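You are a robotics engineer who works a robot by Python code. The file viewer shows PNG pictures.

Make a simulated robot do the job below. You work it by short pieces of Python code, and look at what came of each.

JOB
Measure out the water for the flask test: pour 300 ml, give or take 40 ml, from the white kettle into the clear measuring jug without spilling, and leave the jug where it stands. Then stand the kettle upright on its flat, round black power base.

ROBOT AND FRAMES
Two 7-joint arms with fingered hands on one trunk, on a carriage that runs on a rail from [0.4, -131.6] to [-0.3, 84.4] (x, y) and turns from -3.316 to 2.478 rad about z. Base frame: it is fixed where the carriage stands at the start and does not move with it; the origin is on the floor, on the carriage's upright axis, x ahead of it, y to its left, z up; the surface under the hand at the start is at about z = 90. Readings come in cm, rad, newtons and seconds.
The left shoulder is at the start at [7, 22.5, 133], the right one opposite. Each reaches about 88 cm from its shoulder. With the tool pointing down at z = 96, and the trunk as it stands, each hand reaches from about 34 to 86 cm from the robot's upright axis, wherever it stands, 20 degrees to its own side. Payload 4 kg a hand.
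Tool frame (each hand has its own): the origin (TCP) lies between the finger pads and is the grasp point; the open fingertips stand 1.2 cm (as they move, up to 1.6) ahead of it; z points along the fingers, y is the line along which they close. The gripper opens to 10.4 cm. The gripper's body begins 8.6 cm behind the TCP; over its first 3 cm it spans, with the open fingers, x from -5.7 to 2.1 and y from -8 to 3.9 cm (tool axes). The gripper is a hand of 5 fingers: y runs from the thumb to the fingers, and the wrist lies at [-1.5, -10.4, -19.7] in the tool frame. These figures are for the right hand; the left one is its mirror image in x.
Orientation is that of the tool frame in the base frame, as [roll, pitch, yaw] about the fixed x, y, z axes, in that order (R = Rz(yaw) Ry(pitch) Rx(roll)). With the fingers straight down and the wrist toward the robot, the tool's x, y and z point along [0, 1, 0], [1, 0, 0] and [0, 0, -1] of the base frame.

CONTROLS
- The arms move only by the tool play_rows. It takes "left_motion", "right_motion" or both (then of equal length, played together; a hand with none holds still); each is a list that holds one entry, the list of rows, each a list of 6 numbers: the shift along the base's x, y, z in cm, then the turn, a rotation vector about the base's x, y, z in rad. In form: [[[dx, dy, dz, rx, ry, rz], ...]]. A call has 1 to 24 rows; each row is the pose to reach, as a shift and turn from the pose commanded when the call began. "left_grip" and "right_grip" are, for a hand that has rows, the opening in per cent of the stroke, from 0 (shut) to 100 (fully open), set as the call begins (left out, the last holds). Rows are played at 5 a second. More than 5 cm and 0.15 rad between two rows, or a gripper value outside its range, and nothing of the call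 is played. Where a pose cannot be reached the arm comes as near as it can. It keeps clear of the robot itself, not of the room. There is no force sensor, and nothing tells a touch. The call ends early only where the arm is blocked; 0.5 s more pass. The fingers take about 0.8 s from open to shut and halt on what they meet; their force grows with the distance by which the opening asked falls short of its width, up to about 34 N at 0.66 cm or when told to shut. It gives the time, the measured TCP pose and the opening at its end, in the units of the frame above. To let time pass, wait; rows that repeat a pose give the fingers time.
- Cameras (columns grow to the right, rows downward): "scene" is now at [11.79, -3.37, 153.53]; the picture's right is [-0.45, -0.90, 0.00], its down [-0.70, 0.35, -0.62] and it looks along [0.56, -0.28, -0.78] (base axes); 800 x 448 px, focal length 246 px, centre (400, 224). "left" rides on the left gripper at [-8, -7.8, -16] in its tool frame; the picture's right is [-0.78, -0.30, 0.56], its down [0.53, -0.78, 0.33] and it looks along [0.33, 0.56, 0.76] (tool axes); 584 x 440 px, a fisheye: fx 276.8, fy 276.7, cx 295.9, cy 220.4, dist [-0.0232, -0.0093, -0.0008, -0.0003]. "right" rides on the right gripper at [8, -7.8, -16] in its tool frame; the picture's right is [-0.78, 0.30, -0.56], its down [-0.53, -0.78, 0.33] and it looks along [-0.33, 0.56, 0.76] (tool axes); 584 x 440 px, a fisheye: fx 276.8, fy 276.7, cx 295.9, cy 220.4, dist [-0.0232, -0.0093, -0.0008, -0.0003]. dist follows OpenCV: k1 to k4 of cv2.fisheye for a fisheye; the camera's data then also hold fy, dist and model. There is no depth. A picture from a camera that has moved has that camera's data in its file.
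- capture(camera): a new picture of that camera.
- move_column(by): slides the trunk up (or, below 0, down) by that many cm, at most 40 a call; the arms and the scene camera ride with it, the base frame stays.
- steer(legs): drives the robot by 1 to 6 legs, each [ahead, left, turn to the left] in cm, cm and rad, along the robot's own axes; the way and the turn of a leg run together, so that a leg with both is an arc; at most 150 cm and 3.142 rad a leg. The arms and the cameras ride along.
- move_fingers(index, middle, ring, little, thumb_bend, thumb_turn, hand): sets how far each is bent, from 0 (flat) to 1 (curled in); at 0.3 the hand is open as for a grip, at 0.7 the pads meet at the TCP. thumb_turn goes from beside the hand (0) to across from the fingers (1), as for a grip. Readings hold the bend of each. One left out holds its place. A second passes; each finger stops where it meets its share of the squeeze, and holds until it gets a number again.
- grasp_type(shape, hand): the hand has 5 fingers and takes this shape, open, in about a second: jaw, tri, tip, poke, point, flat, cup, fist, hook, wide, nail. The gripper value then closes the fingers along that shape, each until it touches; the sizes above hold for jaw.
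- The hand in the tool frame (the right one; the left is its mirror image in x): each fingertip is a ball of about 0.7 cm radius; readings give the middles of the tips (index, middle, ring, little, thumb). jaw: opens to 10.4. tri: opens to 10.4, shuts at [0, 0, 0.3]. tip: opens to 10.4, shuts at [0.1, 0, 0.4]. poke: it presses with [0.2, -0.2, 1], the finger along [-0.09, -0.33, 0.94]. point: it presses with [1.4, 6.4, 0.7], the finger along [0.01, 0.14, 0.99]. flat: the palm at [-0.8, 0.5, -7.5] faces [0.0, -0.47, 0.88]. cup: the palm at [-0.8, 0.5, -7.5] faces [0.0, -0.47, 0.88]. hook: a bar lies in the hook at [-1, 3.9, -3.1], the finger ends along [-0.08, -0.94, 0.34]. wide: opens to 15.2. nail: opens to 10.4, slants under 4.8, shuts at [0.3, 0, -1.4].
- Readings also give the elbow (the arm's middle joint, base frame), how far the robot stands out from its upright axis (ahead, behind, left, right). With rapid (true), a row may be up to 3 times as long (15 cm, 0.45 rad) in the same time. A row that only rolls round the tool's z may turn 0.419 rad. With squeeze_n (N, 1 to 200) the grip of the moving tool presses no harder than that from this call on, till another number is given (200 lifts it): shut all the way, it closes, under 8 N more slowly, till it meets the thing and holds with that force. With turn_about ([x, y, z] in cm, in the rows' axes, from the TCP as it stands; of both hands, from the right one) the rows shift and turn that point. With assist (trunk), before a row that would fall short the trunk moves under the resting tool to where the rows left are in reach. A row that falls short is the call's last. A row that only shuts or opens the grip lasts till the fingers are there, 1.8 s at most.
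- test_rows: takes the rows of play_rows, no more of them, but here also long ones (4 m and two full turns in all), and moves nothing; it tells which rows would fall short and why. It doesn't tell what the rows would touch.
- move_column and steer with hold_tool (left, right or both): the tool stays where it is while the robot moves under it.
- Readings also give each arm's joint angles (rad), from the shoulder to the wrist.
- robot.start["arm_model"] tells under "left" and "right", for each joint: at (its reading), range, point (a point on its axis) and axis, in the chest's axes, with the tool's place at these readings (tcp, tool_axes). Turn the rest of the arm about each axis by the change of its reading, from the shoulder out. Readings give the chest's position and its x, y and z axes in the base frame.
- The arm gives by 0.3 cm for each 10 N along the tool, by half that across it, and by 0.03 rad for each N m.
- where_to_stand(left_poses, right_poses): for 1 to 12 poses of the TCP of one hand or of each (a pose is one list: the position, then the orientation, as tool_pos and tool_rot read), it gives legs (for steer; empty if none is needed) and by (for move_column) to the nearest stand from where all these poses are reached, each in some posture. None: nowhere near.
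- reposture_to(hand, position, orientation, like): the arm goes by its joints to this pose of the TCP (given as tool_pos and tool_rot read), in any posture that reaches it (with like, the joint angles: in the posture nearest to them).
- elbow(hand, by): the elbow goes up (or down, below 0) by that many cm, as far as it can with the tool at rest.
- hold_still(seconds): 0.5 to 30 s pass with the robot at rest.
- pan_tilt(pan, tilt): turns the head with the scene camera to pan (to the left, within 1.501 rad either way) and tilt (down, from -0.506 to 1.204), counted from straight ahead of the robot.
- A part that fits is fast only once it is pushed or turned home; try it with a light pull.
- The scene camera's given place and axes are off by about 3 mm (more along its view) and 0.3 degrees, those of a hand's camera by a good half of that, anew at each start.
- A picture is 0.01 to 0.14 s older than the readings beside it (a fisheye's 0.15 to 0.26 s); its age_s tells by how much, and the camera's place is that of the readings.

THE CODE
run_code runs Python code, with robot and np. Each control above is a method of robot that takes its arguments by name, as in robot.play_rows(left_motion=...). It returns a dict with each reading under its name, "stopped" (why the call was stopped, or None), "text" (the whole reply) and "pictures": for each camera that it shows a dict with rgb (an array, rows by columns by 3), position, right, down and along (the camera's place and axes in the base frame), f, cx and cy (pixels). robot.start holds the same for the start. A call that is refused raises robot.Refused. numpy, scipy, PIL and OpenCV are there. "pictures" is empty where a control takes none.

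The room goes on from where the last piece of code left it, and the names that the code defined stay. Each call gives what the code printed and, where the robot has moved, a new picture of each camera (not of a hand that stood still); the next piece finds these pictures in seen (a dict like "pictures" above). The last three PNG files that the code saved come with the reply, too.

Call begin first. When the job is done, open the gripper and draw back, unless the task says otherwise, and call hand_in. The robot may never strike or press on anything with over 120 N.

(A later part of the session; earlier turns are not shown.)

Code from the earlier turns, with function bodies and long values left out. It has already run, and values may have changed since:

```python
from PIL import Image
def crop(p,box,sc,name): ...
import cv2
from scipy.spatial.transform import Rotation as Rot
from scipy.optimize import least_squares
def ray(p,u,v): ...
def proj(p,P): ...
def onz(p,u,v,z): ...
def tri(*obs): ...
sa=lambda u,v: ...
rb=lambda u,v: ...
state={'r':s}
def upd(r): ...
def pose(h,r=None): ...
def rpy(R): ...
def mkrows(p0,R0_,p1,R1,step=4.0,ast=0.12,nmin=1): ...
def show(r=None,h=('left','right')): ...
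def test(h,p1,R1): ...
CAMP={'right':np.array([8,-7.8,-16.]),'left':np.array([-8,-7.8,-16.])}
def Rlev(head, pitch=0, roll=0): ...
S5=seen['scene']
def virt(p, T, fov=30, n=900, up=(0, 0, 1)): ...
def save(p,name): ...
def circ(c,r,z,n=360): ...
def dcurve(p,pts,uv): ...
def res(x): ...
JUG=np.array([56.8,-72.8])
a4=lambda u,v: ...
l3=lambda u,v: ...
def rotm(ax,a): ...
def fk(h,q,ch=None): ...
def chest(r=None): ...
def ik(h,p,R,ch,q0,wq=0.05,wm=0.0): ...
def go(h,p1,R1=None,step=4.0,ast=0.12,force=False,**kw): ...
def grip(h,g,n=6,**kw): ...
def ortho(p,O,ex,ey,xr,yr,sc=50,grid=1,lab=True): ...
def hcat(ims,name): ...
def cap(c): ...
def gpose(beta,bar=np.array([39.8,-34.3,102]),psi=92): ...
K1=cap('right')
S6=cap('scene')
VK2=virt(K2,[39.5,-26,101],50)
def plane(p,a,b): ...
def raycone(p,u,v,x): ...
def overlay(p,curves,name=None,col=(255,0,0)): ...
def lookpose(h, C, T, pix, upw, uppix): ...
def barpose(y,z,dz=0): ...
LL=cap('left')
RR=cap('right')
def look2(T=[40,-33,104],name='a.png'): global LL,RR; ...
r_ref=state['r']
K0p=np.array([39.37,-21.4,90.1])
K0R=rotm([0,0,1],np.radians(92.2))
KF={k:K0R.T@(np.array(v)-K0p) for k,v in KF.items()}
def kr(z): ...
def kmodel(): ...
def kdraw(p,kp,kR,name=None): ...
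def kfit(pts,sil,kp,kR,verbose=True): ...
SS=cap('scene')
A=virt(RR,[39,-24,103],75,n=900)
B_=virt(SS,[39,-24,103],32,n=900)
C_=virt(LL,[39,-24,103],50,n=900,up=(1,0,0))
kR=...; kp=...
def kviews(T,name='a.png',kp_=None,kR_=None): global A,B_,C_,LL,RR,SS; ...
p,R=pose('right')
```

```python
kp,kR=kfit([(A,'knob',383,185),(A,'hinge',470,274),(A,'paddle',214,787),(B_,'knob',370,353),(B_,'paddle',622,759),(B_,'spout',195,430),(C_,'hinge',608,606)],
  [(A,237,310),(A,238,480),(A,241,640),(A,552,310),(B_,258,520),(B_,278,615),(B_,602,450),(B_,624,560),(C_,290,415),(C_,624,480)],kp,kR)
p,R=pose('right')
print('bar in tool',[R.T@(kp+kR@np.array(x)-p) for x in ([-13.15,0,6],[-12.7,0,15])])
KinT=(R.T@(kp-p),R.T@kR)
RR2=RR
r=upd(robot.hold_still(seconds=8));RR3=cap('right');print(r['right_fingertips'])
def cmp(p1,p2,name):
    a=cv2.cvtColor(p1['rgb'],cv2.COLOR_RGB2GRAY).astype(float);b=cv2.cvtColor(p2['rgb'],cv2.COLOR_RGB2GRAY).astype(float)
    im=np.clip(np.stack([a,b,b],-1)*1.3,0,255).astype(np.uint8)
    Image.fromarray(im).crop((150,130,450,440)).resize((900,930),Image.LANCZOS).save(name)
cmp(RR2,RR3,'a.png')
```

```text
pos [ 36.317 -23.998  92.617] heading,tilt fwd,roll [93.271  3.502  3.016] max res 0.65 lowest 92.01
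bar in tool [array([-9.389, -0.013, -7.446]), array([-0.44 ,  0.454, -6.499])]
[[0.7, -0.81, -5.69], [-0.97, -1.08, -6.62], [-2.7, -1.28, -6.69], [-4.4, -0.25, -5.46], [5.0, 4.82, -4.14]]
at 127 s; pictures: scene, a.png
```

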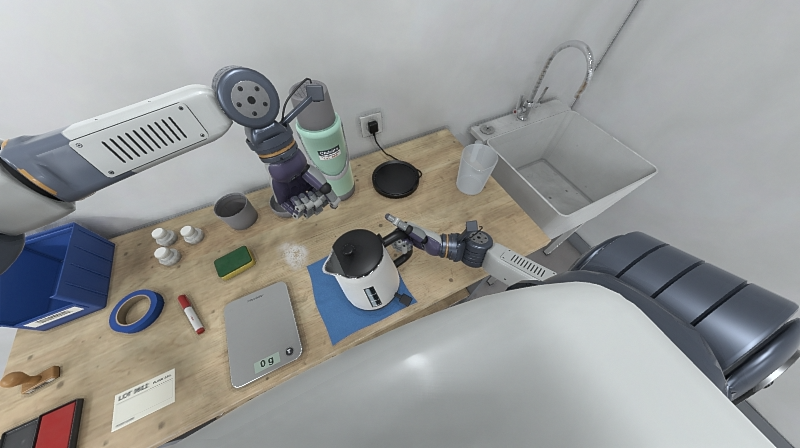

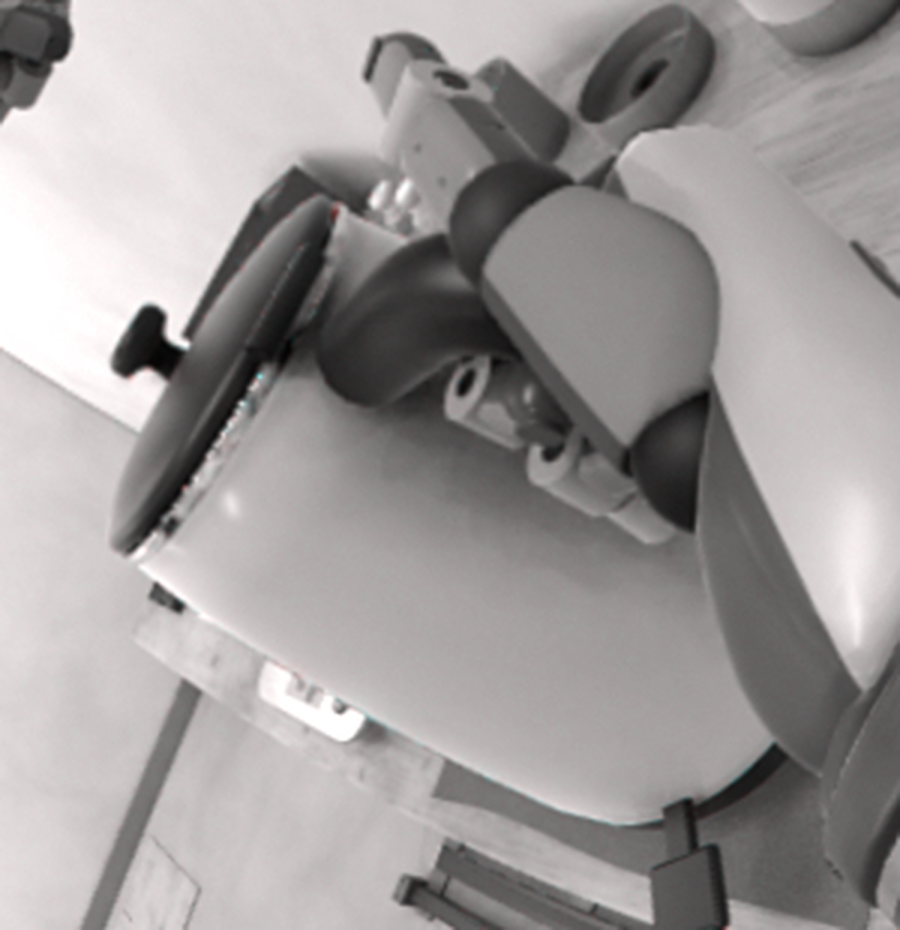

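```python
LIP=np.array([7.95,0,19.75])
def kettle_R(psi,th): return rotm([0,0,1],np.radians(psi))@rotm([0,1,0],np.radians(th))
def tool_for(kp_,kR_):
    Rt=kR_@KinT[1].T;return kp_-Rt@KinT[0],Rt
def tool_lip(L,psi,th):
    kR_=kettle_R(psi,th);return tool_for(np.array(L)-kR_@LIP,kR_)
def kpose(r=None):
    p,R=pose('right',r);return p+R@KinT[0],R@KinT[1]
# kettle surface points (body + spout underside)
KS=np.concatenate([circ([0,0],kr(max(z,1.9)),z,120) for z in np.arange(0,20,0.4)]+[np.array([[kr(z)+(7.95-kr(19.75))*(z-15.5)/4.25,0,z] for z in np.arange(15.5,19.8,0.2)])])
JR=circ(JUG,6.05,104.65,120)
from scipy.spatial import cKDTree
JS=cKDTree(np.concatenate([circ(JUG,5.05+(z-90)/14.65,z,120) for z in np.arange(90,104.7,0.366)]))
def clear(L,psi,th):
    kR_=kettle_R(psi,th);return JS.query((KS-LIP)@kR_.T+L)[0].min()
def lipat(psi,back,h):
    return np.array([JUG[0]-back*np.cos(np.radians(psi)),JUG[1]-back*np.sin(np.radians(psi)),104.65+h])
for th in (20,30,40,50,60,70,80):
    print(th,[[round(clear(lipat(70,b,h),70,th),1) for h in (2,3,4,5,6,8)] for b in (1.5,3)])
# volume the kettle holds against tilt (inside about 0.25 less in radius)
g=np.mgrid[-8:8:0.2,-8:8:0.2,1.5:19.8:0.2].reshape(3,-1).T+0.1
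g=g[np.hypot(g[:,0],g[:,1])<kr(g[:,2])-0.25]
def hold(th):
    n=kettle_R(0,th)[2];return ((g-LIP)@n<0).sum()*0.008
print([(th,round(hold(th))) for th in range(20,91,5)])
q0=np.array(state['r']['right_joint angles'])
for psi in (60,75,90):
  for cy in (-50,-62,-75):
    for cz in (133,142):
        q=q0;ms=[];es=[]
        for th,b,h in ((0,10,11),(15,7,9),(30,3,7),(45,2,5),(60,2,3.5),(75,2,3)):
            P,Rt=tool_lip(lipat(psi,b,h),psi,th);q,e,m=ik('right',P,Rt,[0,cy,cz,0],q,wq=0.03,wm=0.3);ms.append(round(m,2));es.append(e)
        print(psi,cy,cz,ms,round(max(es),2),q.round(2))
```

```text
20 [[np.float64(0.1), np.float64(0.0), np.float64(0.1), np.float64(0.1), np.float64(0.0), np.float64(0.1)], [np.float64(0.1), np.float64(0.1), np.float64(0.2), np.float64(0.2), np.float64(0.4), np.float64(0.8)]]
30 [[np.float64(0.0), np.float64(0.0), np.float64(0.1), np.float64(0.1), np.float64(0.2), np.float64(1.0)], [np.float64(0.1), np.float64(0.3), np.float64(0.7), np.float64(1.1), np.float64(1.5), np.float64(2.3)]]
40 [[np.float64(0.1), np.float64(0.2), np.float64(0.4), np.float64(0.9), np.float64(1.4), np.float64(2.6)], [np.float64(0.2), np.float64(1.0), np.float64(1.6), np.float64(2.1), np.float64(2.7), np.float64(3.8)]]
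50 [[np.float64(0.2), np.float64(0.7), np.float64(1.4), np.float64(2.1), np.float64(2.8), np.float64(4.1)], [np.float64(0.8), np.float64(1.7), np.float64(2.5), np.float64(3.2), np.float64(3.8), np.float64(5.2)]]
60 [[np.float64(0.8), np.float64(1.6), np.float64(2.4), np.float64(3.2), np.float64(4.0), np.float64(5.7)], [np.float64(1.4), np.float64(2.4), np.float64(3.3), np.float64(4.1), np.float64(4.9), np.float64(6.5)]]
70 [[np.float64(1.7), np.float64(2.6), np.float64(3.5), np.float64(4.4), np.float64(5.3), np.float64(7.1)], [np.float64(1.9), np.float64(2.9), np.float64(3.9), np.float64(4.9), np.float64(5.9), np.float64(7.7)]]
80 [[np.float64(2.6), np.float64(3.5), np.float64(4.5), np.float64(5.4), np.float64(6.4), np.float64(8.3)], [np.float64(2.5), np.float64(3.4), np.float64(4.4), np.float64(5.4), np.float64(6.4), np.float64(8.4)]]
[(20, 2350), (25, 2249), (30, 2135), (35, 2002), (40, 1845), (45, 1652), (50, 1405), (55, 1124), (60, 861), (65, 626), (70, 420), (75, 249), (80, 115), (85, 27), (90, 0)]
60 -50 133 [np.float64(0.71), np.float64(0.59), np.float64(0.41), np.float64(0.32), np.float64(0.29), np.float64(0.33)] 0.0 [ 1.33  1.32 -1.1   2.18  1.11 -1.36  1.42]
60 -50 142 [np.float64(0.66), np.float64(0.73), np.float64(0.54), np.float64(0.4), np.float64(0.32), np.float64(0.32)] 0.0 [ 0.79  1.29 -0.8   2.19  0.87 -1.25  1.45]
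60 -62 133 [np.float64(0.45), np.float64(0.28), np.float64(0.15), np.float64(0.11), np.float64(0.15), np.float64(0.28)] 0.01 [ 1.76  1.01 -1.59  2.24  1.07 -1.43  1.83]
60 -62 142 [np.float64(0.54), np.float64(0.48), np.float64(0.3), np.float64(0.2), np.float64(0.18), np.float64(0.27)] 0.0 [ 1.35  1.01 -1.44  2.25  0.78 -1.42  1.84]
60 -75 133 [np.float64(0.26), np.float64(0.1), np.float64(0.03), np.float64(0.05), np.float64(0.17), np.float64(0.39)] 0.01 [ 1.9   0.58 -1.74  2.13  1.12 -1.47  2.16]
60 -75 142 [np.float64(0.52), np.float64(0.32), np.float64(0.19), np.float64(0.14), np.float64(0.2), np.float64(0.37)] 0.0 [ 1.58  0.59 -1.68  2.14  0.82 -1.53  2.18]
75 -50 133 [np.float64(0.63), np.float64(0.73), np.float64(0.78), np.float64(0.64), np.float64(0.54), np.float64(0.5)] 0.0 [ 1.18  1.31 -0.94  2.02  1.27 -1.22  1.01]
75 -50 142 [np.float64(0.56), np.float64(0.71), np.float64(0.88), np.float64(0.71), np.float64(0.57), np.float64(0.48)] 0.0 [ 0.69  1.26 -0.65  2.03  1.07 -1.11  1.  ]
75 -62 133 [np.float64(0.77), np.float64(0.65), np.float64(0.48), np.float64(0.39), np.float64(0.36), np.float64(0.39)] 0.0 [ 1.56  1.08 -1.37  2.12  1.14 -1.28  1.4 ]
75 -62 142 [np.float64(0.71), np.float64(0.8), np.float64(0.61), np.float64(0.47), np.float64(0.39), np.float64(0.38)] 0.0 [ 1.15  1.06 -1.19  2.13  0.89 -1.22  1.4 ]
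75 -75 133 [np.float64(0.56), np.float64(0.41), np.float64(0.3), np.float64(0.26), np.float64(0.31), np.float64(0.44)] 0.0 [ 1.74  0.71 -1.58  2.07  1.08 -1.34  1.75]
75 -75 142 [np.float64(0.62), np.float64(0.6), np.float64(0.43), np.float64(0.35), np.float64(0.34), np.float64(0.43)] 0.0 [ 1.41  0.71 -1.49  2.08  0.81 -1.35  1.75]
90 -50 133 [np.float64(0.34), np.float64(0.51), np.float64(0.67), np.float64(0.79), np.float64(0.83), np.float64(0.69)] 0.0 [ 1.22  1.25 -0.96  1.82  1.48 -1.17  0.58]
90 -50 142 [np.float64(0.09), np.float64(0.46), np.float64(0.68), np.float64(0.83), np.float64(0.86), np.float64(0.68)] 1.69 [ 0.79  1.2  -0.71  1.83  1.32 -1.05  0.55]
90 -62 133 [np.float64(0.61), np.float64(0.72), np.float64(0.85), np.float64(0.71), np.float64(0.61), np.float64(0.56)] 0.0 [ 1.44  1.06 -1.23  1.95  1.31 -1.17  0.96]
90 -62 142 [np.float64(0.53), np.float64(0.69), np.float64(0.87), np.float64(0.78), np.float64(0.64), np.float64(0.55)] 0.0 [ 1.08  1.04 -1.06  1.96  1.1  -1.1   0.95]
90 -75 133 [np.float64(0.77), np.float64(0.8), np.float64(0.64), np.float64(0.56), np.float64(0.53), np.float64(0.57)] 0.0 [ 1.59  0.75 -1.42  1.95  1.17 -1.21  1.31]
90 -75 142 [np.float64(0.7), np.float64(0.8), np.float64(0.76), np.float64(0.63), np.float64(0.56), np.float64(0.56)] 0.0 [ 1.29  0.74 -1.33  1.96  0.93 -1.18  1.3 ]
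at 127 s; pictures: none, as the robot has not moved
```

```python
p,R=pose('left')
r=go('left',p+[2,22,8]);show(h='left')
def smooth_rows(p0,R0_,p1,R1,n):
    dp=np.array(p1)-p0;rv=Rot.from_matrix(R1@R0_.T).as_rotvec()
    return [list(map(float,np.r_[dp*u,rv*u])) for u in (0.5-0.5*np.cos(np.pi*np.arange(1,n+1)/n))]
def kgo(kp_,kR_,n=20):
    P,Rt=tool_for(np.array(kp_,float),kR_);p0,R0_=pose('right');rows=smooth_rows(p0,R0_,P,Rt,n)
    t=robot.test_rows(right_motion=[rows])['text']
    if not t.startswith('every row'): print(t);raise RuntimeError('reach')
    return upd(robot.play_rows(right_motion=[rows]))
r=kgo([38,-27,104],kettle_R(88,0));show(h='right')
upd(robot.hold_still(seconds=0.6));RR4=cap('right');cmp(RR3,RR4,'a.png')
SS=cap('scene');kp,kR=kpose();kdraw(virt(SS,kp+[0,0,10],40),kp,kR,'b.png')
```

```text
left [42.4, 0.54, 130.75] [-2.188, -0.044, 2.013] w 0.0 q [1.681, 0.86, -1.464, 1.773, 1.983, -1.834, 1.44] elb [30.52, 29.32, 144.92]
t 129.1 base [-0.1, -17.41, -0.001] chest [0.29, -17.65, 142.32]
right [37.1, -33.34, 119.88] [0.775, -1.496, -2.344] w 0.17 q [-0.518, 0.787, 0.012, 2.169, 2.485, -0.539, -0.25] elb [-3.0, -64.36, 120.18]
t 133.3 base [-0.1, -17.41, -0.001] chest [0.19, -17.76, 142.11]
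at 134 s; pictures: scene, right, left, a.png, b.png
```

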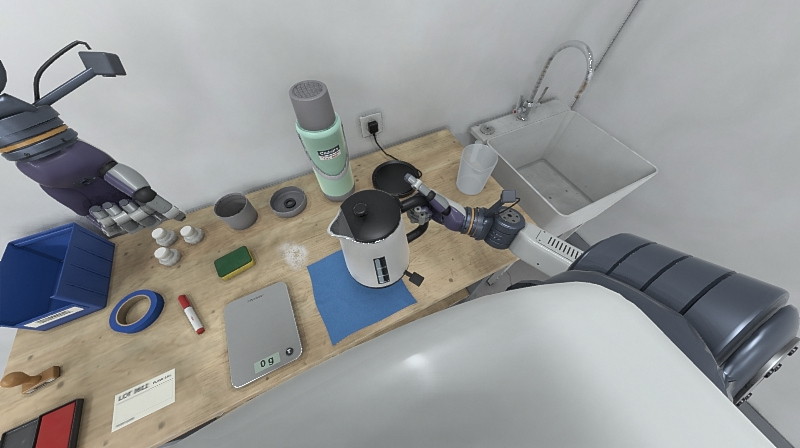

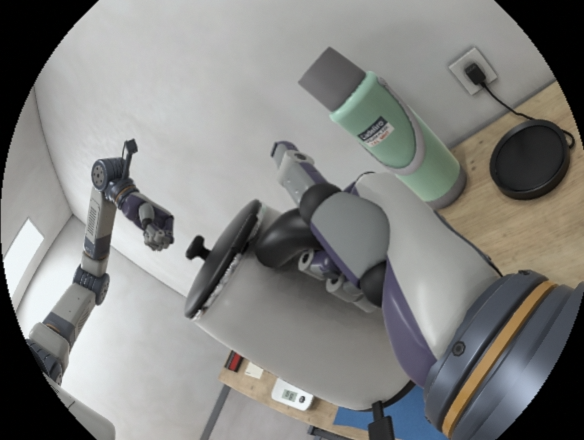

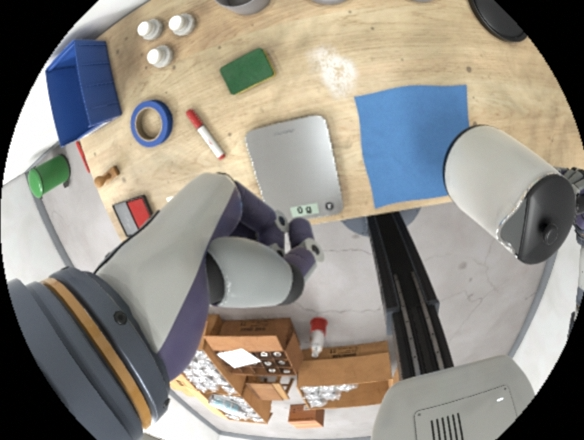

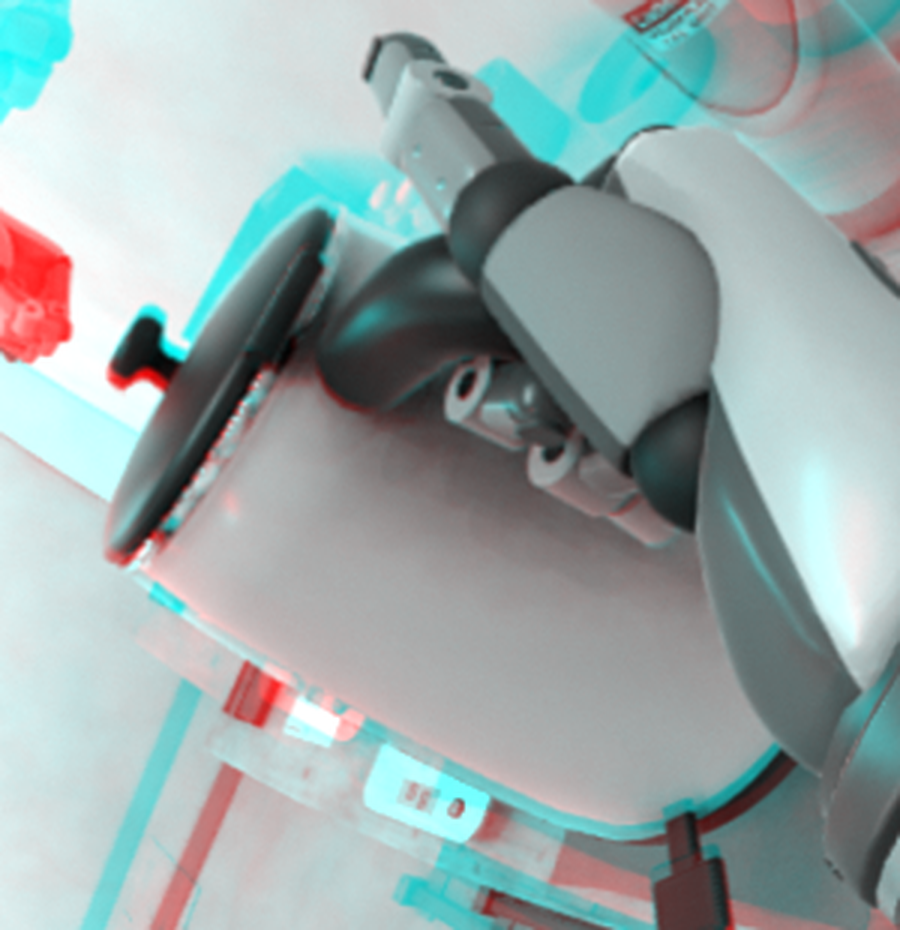

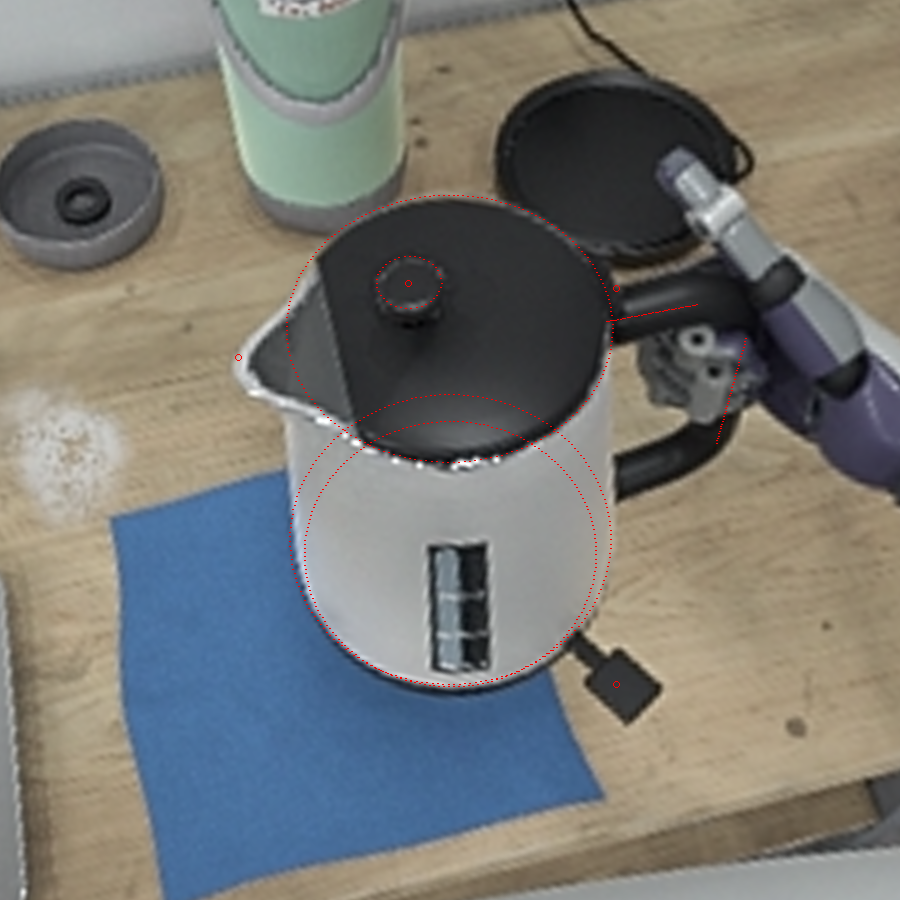

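```python
r=upd(robot.steer(legs=[[0,-21,0],[0,-22,0]]));show()
upd(robot.pan_tilt(pan=-0.35,tilt=0.95))
upd(robot.hold_still(seconds=0.6));RR5=cap('right');cmp(RR4,RR5,'a.png')
print(state['r']['right_fingertips'])
```

```text
left [42.57, -42.58, 130.73] [-2.188, -0.042, 2.012] w 0.0 q [1.703, 0.86, -1.485, 1.773, 1.997, -1.829, 1.438] elb [30.74, -13.51, 145.31]
right [37.27, -76.45, 119.91] [0.779, -1.496, -2.351] w 0.16 q [-0.518, 0.785, 0.012, 2.168, 2.485, -0.539, -0.251] elb [-3.04, -107.44, 120.21]
t 137.5 base [0.34, -60.68, -0.006] chest [0.41, -60.69, 141.93]
[[0.78, -0.96, -5.76], [-0.97, -1.08, -6.62], [-2.62, -1.17, -6.87], [-4.43, -0.38, -5.6], [5.0, 4.82, -4.14]]
at 139 s; pictures: scene, right, left, a.png
```

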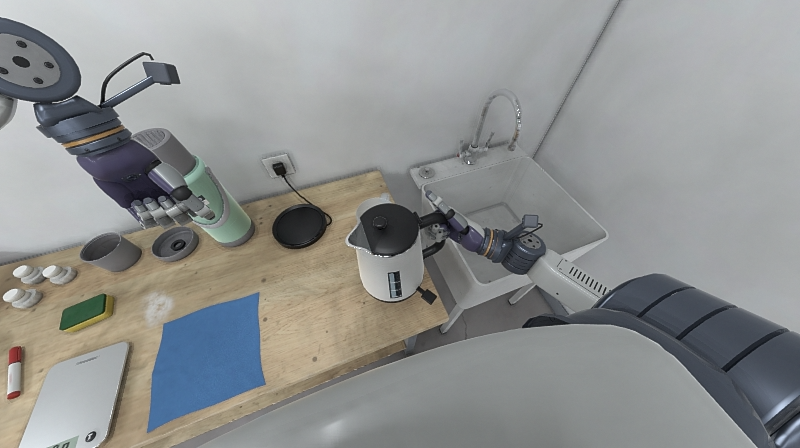

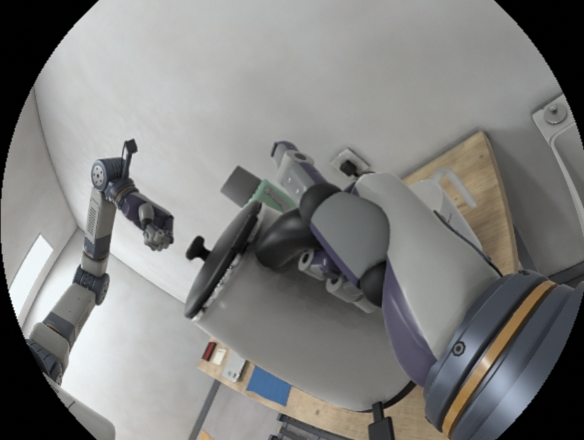

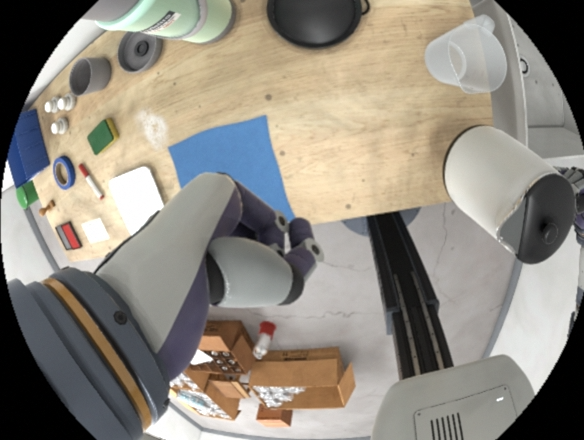

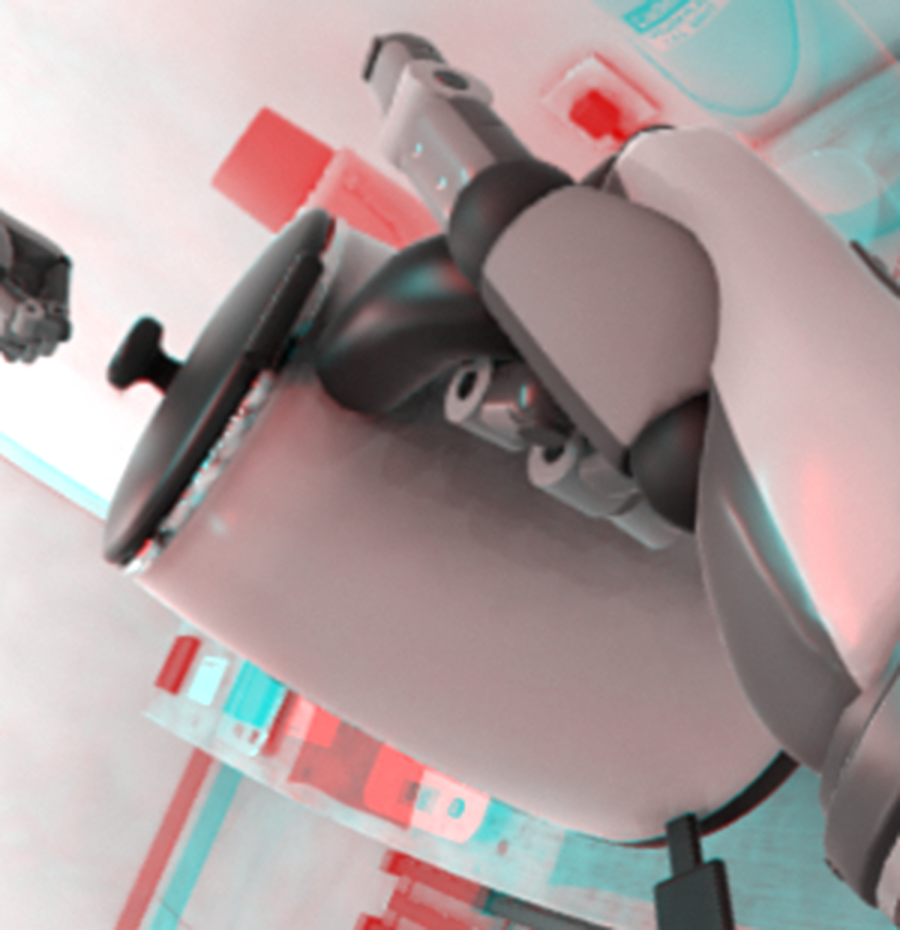

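```python
S7=cap('scene')
print('tap outlet',tri((S5,620,165),(S7,512,147)),'arch',tri((S5,636,92),(S7,505,93)),'foot',tri((S5,557,168),(S7,470,157)))
PSI=85
for th,b,h in ((0,11,14),(15,7,10),(30,3,7),(45,2,5),(60,2,3.5),(75,2,3)):
    P,Rt=tool_lip(lipat(PSI,b,h),PSI,th);print(th,P,'wrist',P+Rt@[-1.5,-10.4,-19.7],'cam',P+Rt@CAMP['right'],'low',((KS-LIP)@kettle_R(PSI,th).T+lipat(PSI,b,h))[:,2].min().round(1),round(clear(lipat(PSI,b,h),PSI,th),1))
ch=chest();ql=np.array(state['r']['left_joint angles'])
def Rlevl(head,pitch=0,roll=0):
    # left hand, thumb up (tool x down); head = heading of the forearm line
    a=np.radians(head-37);z=np.array([np.cos(a),np.sin(a),0]);x=np.array([0,0,-1.]);y=np.cross(z,x)
    R=np.stack([x,y,z],1); f=0.6*y+0.8*z
    return Rot.from_rotvec(np.cross(-x,f)*np.radians(pitch)).as_matrix()@Rot.from_rotvec(f*np.radians(roll)).as_matrix()@R
for C in ([32,-66,109],[35,-60,109],[31,-74,109]):
  C=np.array(C,float)
  for ang in (-150,-120,-90,-60,-30):
    P,Rt=lookpose('left',C,[56.8,-72.8,100],(400,200),[0,0,1],(np.cos(np.radians(ang)),np.sin(np.radians(ang))))
    q,e,m=ik('left',P,Rt,ch,ql,wq=0.01,wm=0.3);print(C,ang,P.round(0),'wrist',(P+Rt@[1.5,-10.4,-19.7]).round(0),round(e,2),round(m,2),q.round(2),fk('left',q,ch)[2][3].round(0))
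```

```text
tap outlet (array([  73.769, -134.091,   99.954]), [0.18, 0.18]) arch (array([  77.789, -125.048,  120.945]), [0.22, 0.22]) foot (array([  90.902, -128.984,   83.371]), [0.05, 0.05])
0 [ 53.906 -97.848 114.675] wrist [  42.582 -116.837  111.566] cam [  45.135 -113.919  121.215] low 98.9 5.1
15 [ 54.208 -94.406 114.487] wrist [  42.873 -113.521  116.635] cam [  45.633 -108.221  125.146] low 95.6 4.3
30 [ 54.596 -89.962 115.31 ] wrist [  43.369 -107.844  122.569] cam [  46.305 -100.537  129.361] low 94.5 1.9
45 [ 54.808 -87.537 116.884] wrist [  43.801 -102.91   128.759] cam [ 46.868 -94.108 133.369] low 95.6 1.9
60 [ 55.01  -85.236 118.464] wrist [ 44.319 -96.994 134.147] cam [ 47.463 -87.31  136.261] low 98.2 2.3
75 [ 55.274 -82.218 120.342] wrist [ 44.974 -89.504 138.763] cam [ 48.136 -79.611 138.238] low 102.5 3.2
[ 32. -66. 109.] -150 [ 51. -63. 106.] wrist [ 31. -57. 114.] 0.0 0.59 [ 0.54  0.45 -1.38  1.93 -0.74 -1.06  0.98] [ 24. -26. 115.]
[ 32. -66. 109.] -120 [ 50. -62. 102.] wrist [ 30. -56. 110.] 0.0 0.67 [ 0.36  0.44 -1.28  1.85 -0.92 -1.01  1.55] [ 19. -26. 113.]
[ 32. -66. 109.] -90 [ 48. -64.  98.] wrist [ 28. -57. 105.] 0.0 0.65 [-0.    0.25 -0.92  1.72 -1.18 -0.78  1.98] [  9. -32. 109.]
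[ 32. -66. 109.] -60 [ 47. -67.  96.] wrist [ 26. -61. 102.] 0.0 0.48 [-0.12  0.07 -0.82  1.59 -1.33 -0.72  2.51] [  5. -37. 108.]
[ 32. -66. 109.] -30 [ 45. -71.  95.] wrist [ 25. -65. 102.] 0.01 0.04 [-0.18 -0.08 -0.78  1.49 -1.38 -0.71  2.96] [  3. -42. 108.]
[ 35. -60. 109.] -150 [ 54. -62. 106.] wrist [ 37. -51. 114.] 0.0 0.64 [ 0.6   0.58 -1.31  1.88 -0.62 -0.63  0.96] [ 25. -22. 118.]
[ 35. -60. 109.] -120 [ 53. -61. 102.] wrist [ 36. -50. 110.] 0.0 0.72 [ 0.37  0.55 -1.12  1.79 -0.82 -0.55  1.51] [ 19. -22. 114.]
[ 35. -60. 109.] -90 [ 51. -62.  98.] wrist [ 33. -50. 105.] 0.0 0.66 [-0.03  0.26 -0.66  1.7  -0.79 -0.29  1.57] [  8. -31. 109.]
[ 35. -60. 109.] -60 [ 49. -64.  96.] wrist [ 31. -53. 102.] 0.0 0.47 [-0.17  0.07 -0.52  1.63 -0.82 -0.23  1.89] [  3. -37. 108.]
[ 35. -60. 109.] -30 [ 46. -68.  95.] wrist [ 28. -57. 102.] 0.0 0.32 [-0.26 -0.08 -0.48  1.6  -0.76 -0.24  2.18] [  1. -42. 109.]
[ 31. -74. 109.] -150 [ 48. -66. 106.] wrist [ 28. -65. 114.] 0.01 0.57 [ 0.33  0.17 -1.27  1.82 -0.97 -1.35  0.87] [ 19. -35. 110.]
[ 31. -74. 109.] -120 [ 47. -65. 102.] wrist [ 26. -65. 110.] 0.01 0.57 [ 0.19  0.16 -1.21  1.74 -1.13 -1.32  1.48] [ 15. -35. 109.]
[ 31. -74. 109.] -90 [ 46. -67.  98.] wrist [ 24. -67. 105.] 0.0 0.46 [ 0.04  0.05 -1.1   1.57 -1.3  -1.25  2.09] [ 10. -38. 108.]
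[ 31. -74. 109.] -60 [ 45. -70.  96.] wrist [ 24. -71. 102.] 0.0 0.31 [ 0.02 -0.08 -1.08  1.37 -1.34 -1.28  2.69] [  9. -43. 108.]
[ 31. -74. 109.] -30 [ 45. -74.  95.] wrist [ 24. -76. 102.] 2.95 0.01 [-0.2  -0.36 -0.73  1.32 -1.57 -0.98  2.99] [  3. -52. 111.]
at 139 s; pictures: none, as the robot has not moved
```

```python
r=kgo([42,-91,104],kettle_R(PSI,0),n=20)
L=lipat(PSI,11,16);kR_=kettle_R(PSI,0)
r=kgo(L-kR_@LIP,kR_,n=18);show(h='right')
FB=np.array([[x,y,z] for x in np.linspace(-2.8,5.8,5) for y in np.linspace(-5.2,4.1,5) for z in np.linspace(-12.9,-1.2,6)])
JS2=cKDTree(np.concatenate([JS.data,[[50.7,-69,104.6],[51.3,-69.4,103]]]))
for C,pix,ang in (([31,-66,111],(420,200),-125),([32,-68,111],(430,210),-125),([31,-71,111],(430,210),-130)):
    C=np.array(C,float);P,Rt=lookpose('left',C,[56.8,-72.8,100],pix,[0,0,1],(np.cos(np.radians(ang)),np.sin(np.radians(ang))))
    q,e,m=ik('left',P,Rt,chest(),ql,wq=0.01,wm=0.3);H=FB@Rt.T+P
    print(C,P.round(0),'clear jug',JS2.query(H)[0].min().round(1),'zmin',H[:,2].min().round(1),round(m,2),q.round(2),test('left',P,Rt)[:150])
```

```text
right [53.9, -97.81, 116.61] [0.722, -1.502, -2.35] w 0.17 q [0.126, 0.745, 0.08, 1.23, 2.403, -1.168, -0.12] elb [11.81, -106.67, 117.52]
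t 148.3 base [0.34, -60.68, -0.006] chest [0.28, -60.84, 142.06]
[ 31. -66. 111.] [ 49. -61. 105.] clear jug 5.8 zmin 102.2 0.56 [ 0.32  0.44 -1.23  1.96 -0.88 -1.1   1.33] every row is in reach
left fingertips at the last pose, as now bent (base frame): [[44.6, -61.0, 109.0], [44.8, -59.5, 108.9], [44.6, -57.9, 109.2], [
[ 32. -68. 111.] [ 50. -62. 106.] clear jug 5.2 zmin 102.7 0.6 [ 0.33  0.38 -1.23  1.91 -0.93 -1.17  1.32] every row is in reach
left fingertips at the last pose, as now bent (base frame): [[45.2, -62.0, 109.5], [45.4, -60.5, 109.4], [45.0, -59.0, 109.7], [
[ 31. -71. 111.] [ 48. -63. 107.] clear jug 5.2 zmin 103.4 0.62 [ 0.21  0.24 -1.15  1.9  -1.06 -1.22  1.15] every row is in reach
left fingertips at the last pose, as now bent (base frame): [[43.7, -63.8, 110.3], [43.7, -62.3, 110.3], [43.2, -60.8, 110.7], [
at 148 s; pictures: scene, right
```

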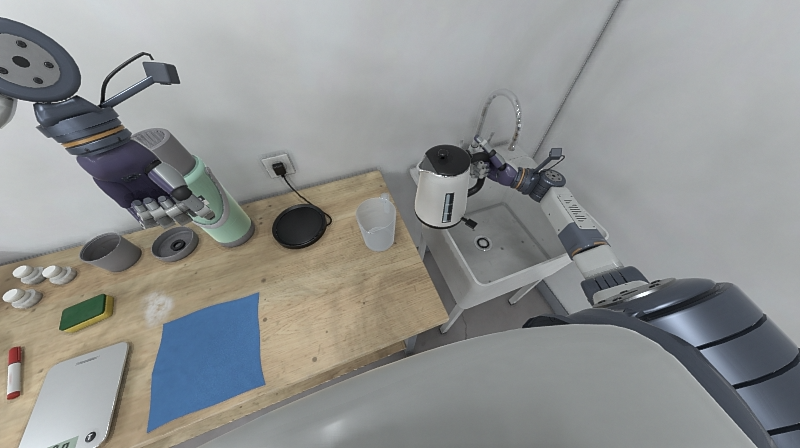

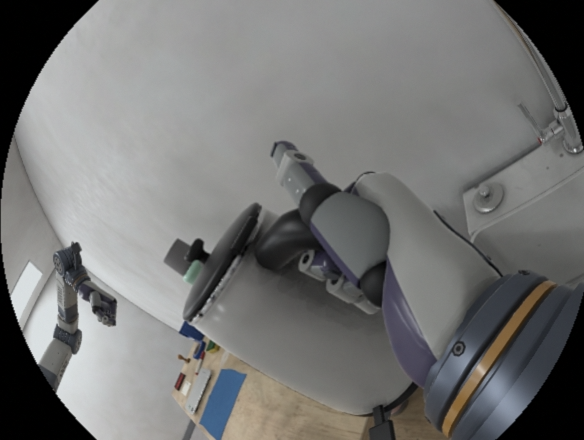

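```python
C=np.array([31,-71,111.]);ang=-130
PL,RL=lookpose('left',C,[56.8,-72.8,100],(430,210),[0,0,1],(np.cos(np.radians(ang)),np.sin(np.radians(ang))))
r=go('left',PL+[0,10,14],RL);show(h='left')
r=go('left',PL,RL,step=2.5);show(h='left')
upd(robot.hold_still(seconds=0.6));LL=cap('left')
kp,kR=kpose()
def jugcurves(): return [circ(JUG,5.07,90.0),circ(JUG,5.98,104.62)]
V=virt(LL,[56.8,-80,106],75,n=1000);overlay(V,jugcurves()+[c@kR.T+kp for c in kmodel()],'a.png')
save(virt(LL,[56.8,-72.8,98],45),'b.png')
```

```text
left [48.29, -52.85, 120.66] [2.356, -0.177, 1.522] w 0.0 q [1.548, 0.469, -2.171, 2.398, -0.185, -1.918, 1.861] elb [38.23, -24.22, 140.15]
t 152.1 base [0.34, -60.68, -0.006] chest [0.4, -60.88, 141.89]
left [48.03, -62.87, 106.61] [2.353, -0.168, 1.526] w 0.0 q [0.967, 0.248, -1.965, 1.897, -0.55, -1.808, 1.693] elb [34.62, -31.78, 122.79]
t 154.2 base [0.34, -60.68, -0.006] chest [0.38, -60.85, 142.02]
at 155 s; pictures: scene, left, a.png, b.png
```

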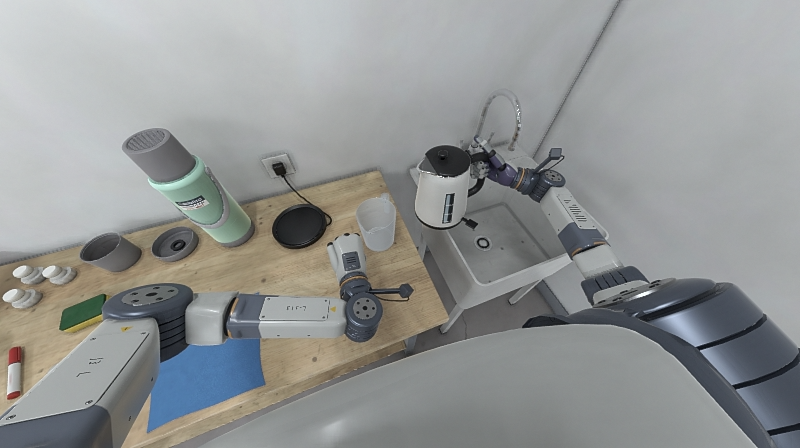

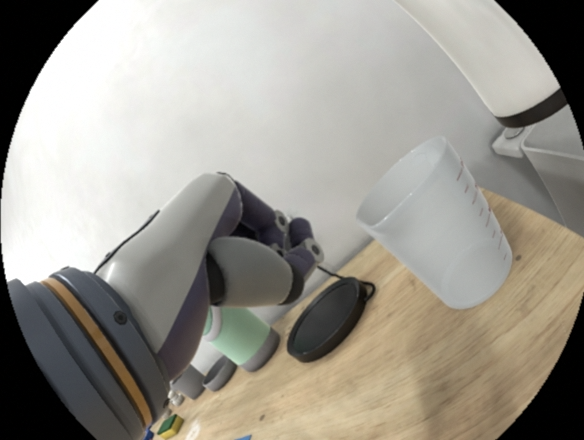

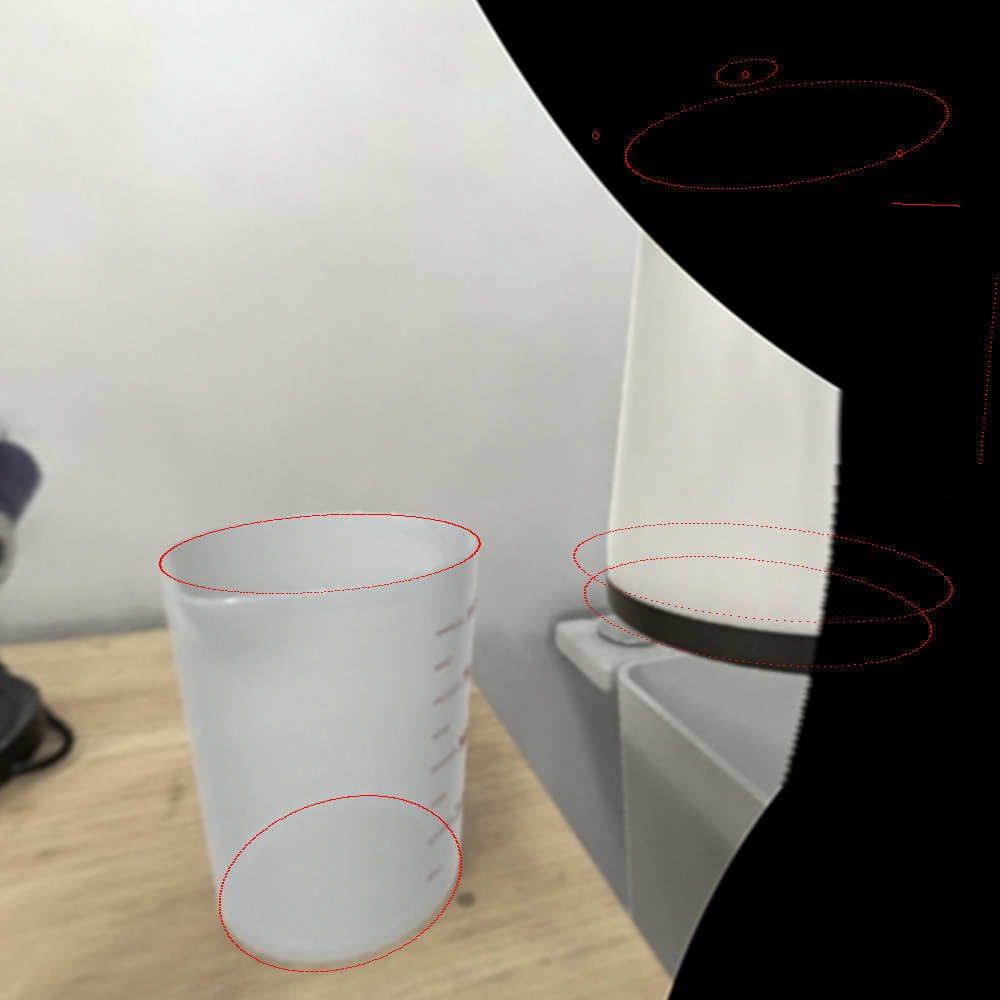

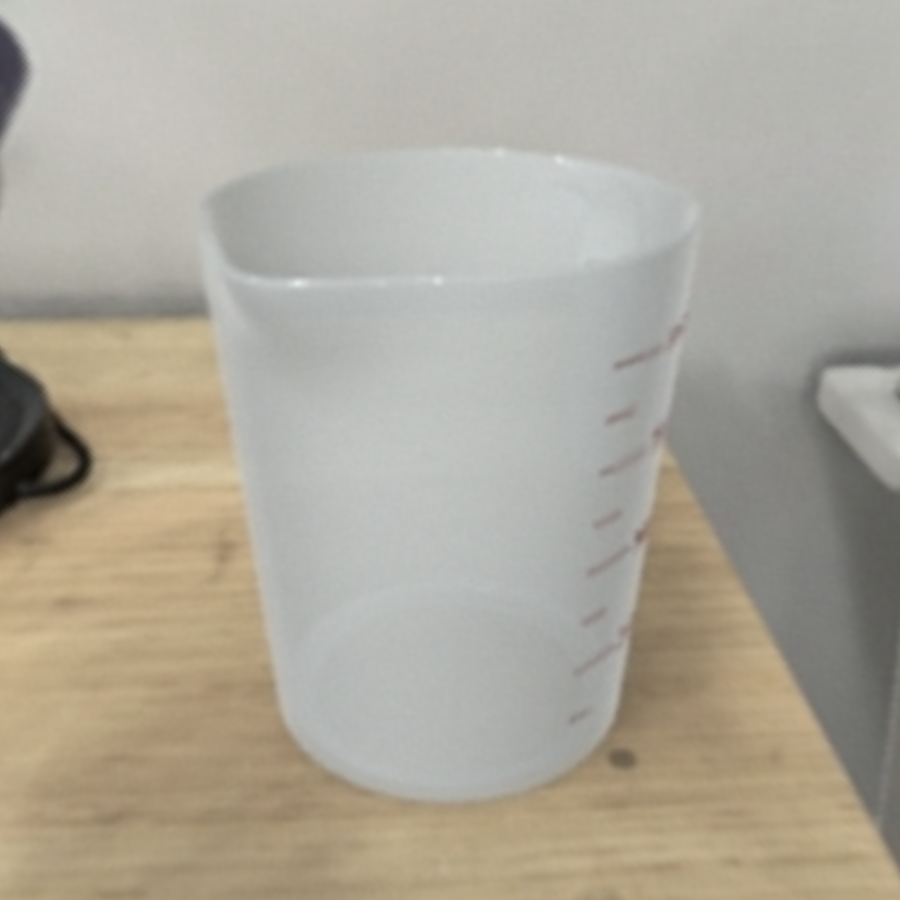

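```python
def lipgo(L,th,n=20,psi=None):
    psi=PSI if psi is None else psi
    kR_=kettle_R(psi,th);return kgo(np.array(L)-kR_@LIP,kR_,n)
r=lipgo(lipat(PSI,6,10),25,n=24);show(h='right')
kp,kR=kpose();T=kp+kR@[0,0,11]
r=upd(robot.hold_still(seconds=0.8));print(r['right_fingertips'])
LL=cap('left');RR=cap('right');SS=cap('scene')
A=virt(RR,T,80,n=900,up=kR[:,2]);B_=virt(SS,T,32,n=900);C_=virt(LL,T+[0,5,0],60,n=900)
for v,n in((A,'a.png'),(B_,'b.png'),(C_,'c.png')): kdraw(v,kp,kR,n)
```

```text
right [54.09, -93.36, 116.98] [3.049, -1.189, 1.624] w 0.14 q [0.082, 0.944, -0.037, 1.569, 2.105, -0.883, 0.044] elb [10.76, -110.34, 122.26]
t 159.7 base [0.34, -60.68, -0.006] chest [0.4, -60.88, 142.02]
[[0.78, -0.96, -5.76], [-1.06, -1.18, -6.69], [-2.65, -1.23, -7.03], [-4.31, -0.61, -5.65], [5.0, 4.82, -4.14]]
at 160 s; pictures: scene, right, a.png, b.png, c.png
```

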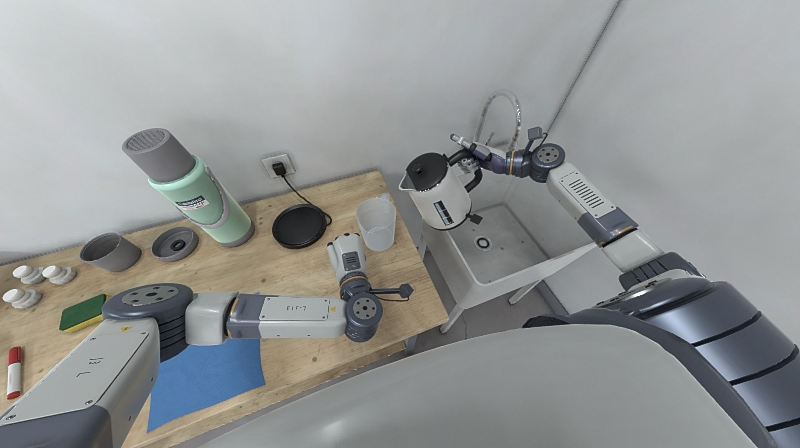

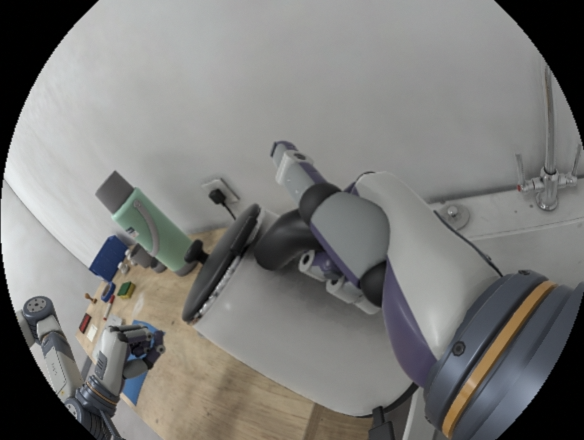

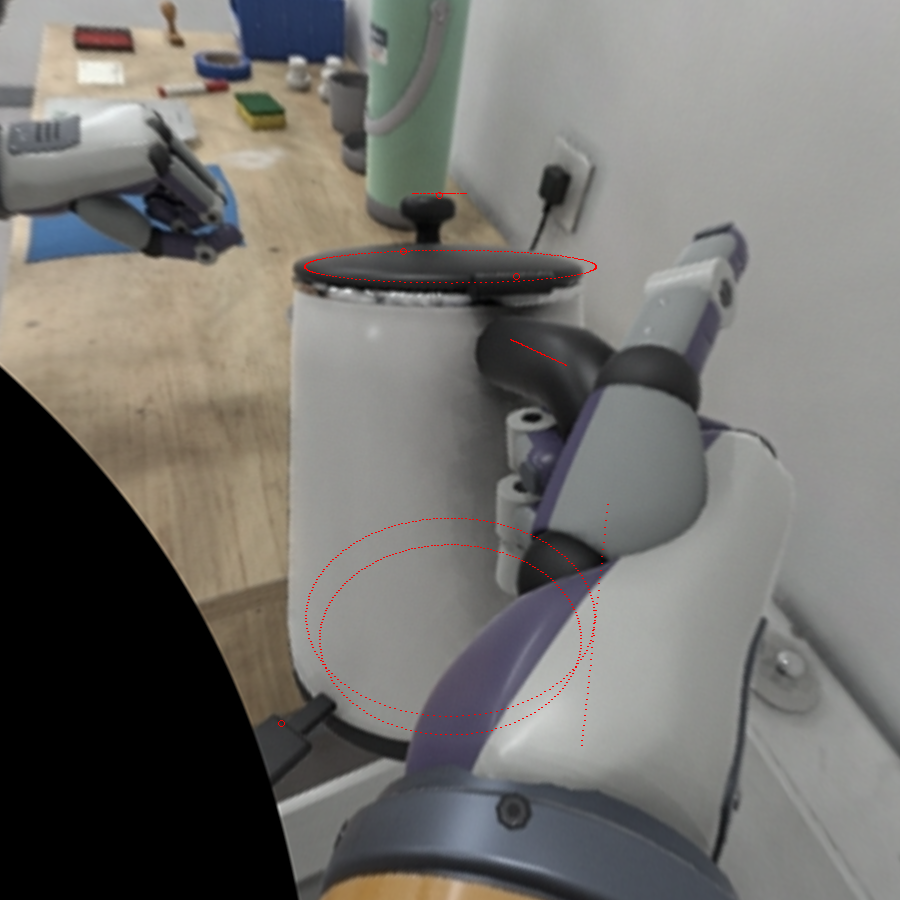

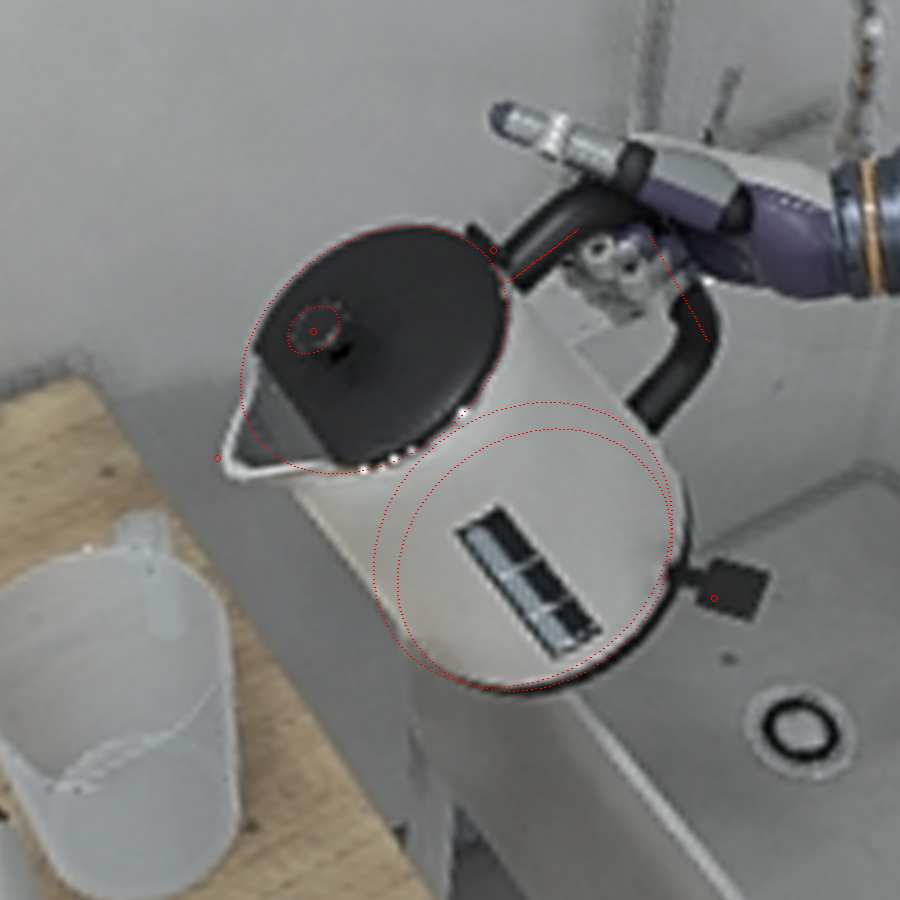

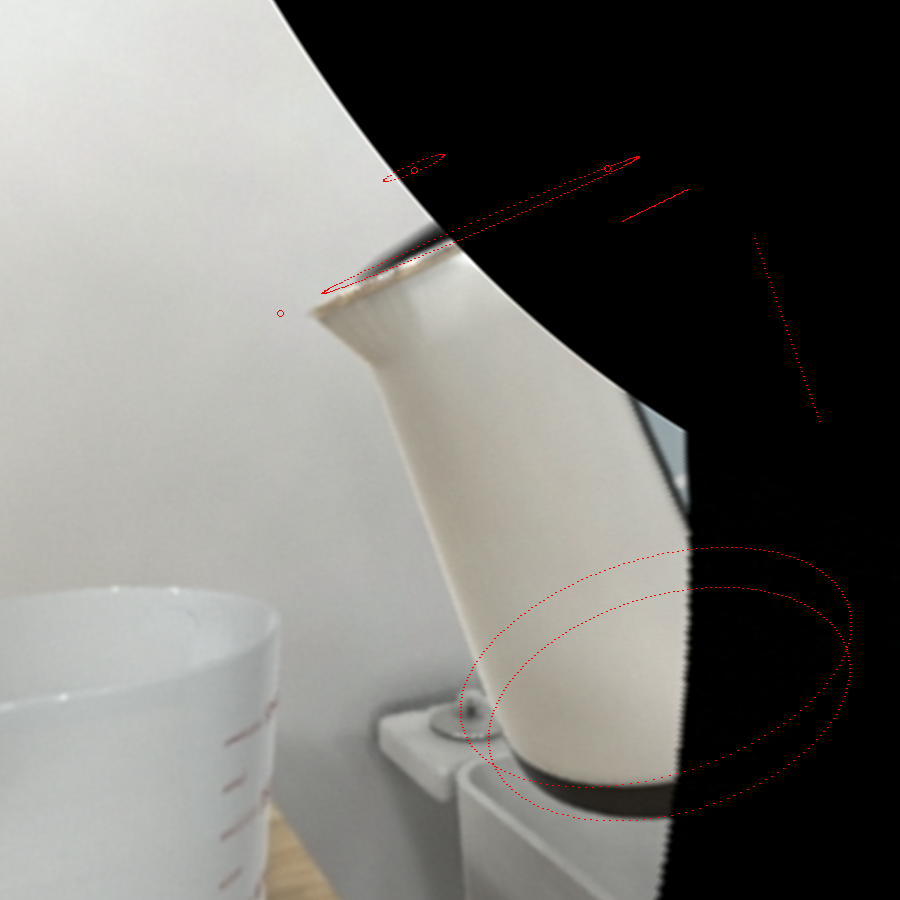

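```python
print('spout',tri((B_,227,470),(C_,310,313)),kp+kR@LIP)
kp,kR=kfit([(A,'knob',428,203),(A,'hinge',515,284),(A,'paddle',268,752),(B_,'knob',318,326),(B_,'paddle',733,589),(B_,'spout',227,470),(C_,'spout',310,313)],
  [(A,294,320),(A,291,480),(A,288,630),(A,585,315),(B_,310,512),(B_,390,618),(B_,540,318),(B_,670,462),(C_,392,425),(C_,440,565),(C_,485,685)],kp,kR)
p,R=pose('right');print('bar in tool',[R.T@(kp+kR@np.array(x)-p) for x in ([-13.15,0,6],[-12.7,0,15])])
KinT=(R.T@(kp-p),R.T@kR);print(kp+kR@LIP)
hcat([kdraw(v,kp,kR).resize((620,620)) for v in (A,B_,C_)],'a.png')
RR6=RR
```

```text
spout (array([ 55.169, -79.273, 114.531]), [0.32, 0.32]) [ 55.999 -78.913 114.59 ]
pos [ 53.651 -94.944 100.198] heading,tilt fwd,roll [88.853 25.766  3.184] max res 0.5 lowest 96.92
bar in tool [array([-9.282, -0.13 , -7.976]), array([-0.367,  0.585, -6.873])]
[ 55.062 -79.237 114.501]
at 160 s; pictures: a.png
```

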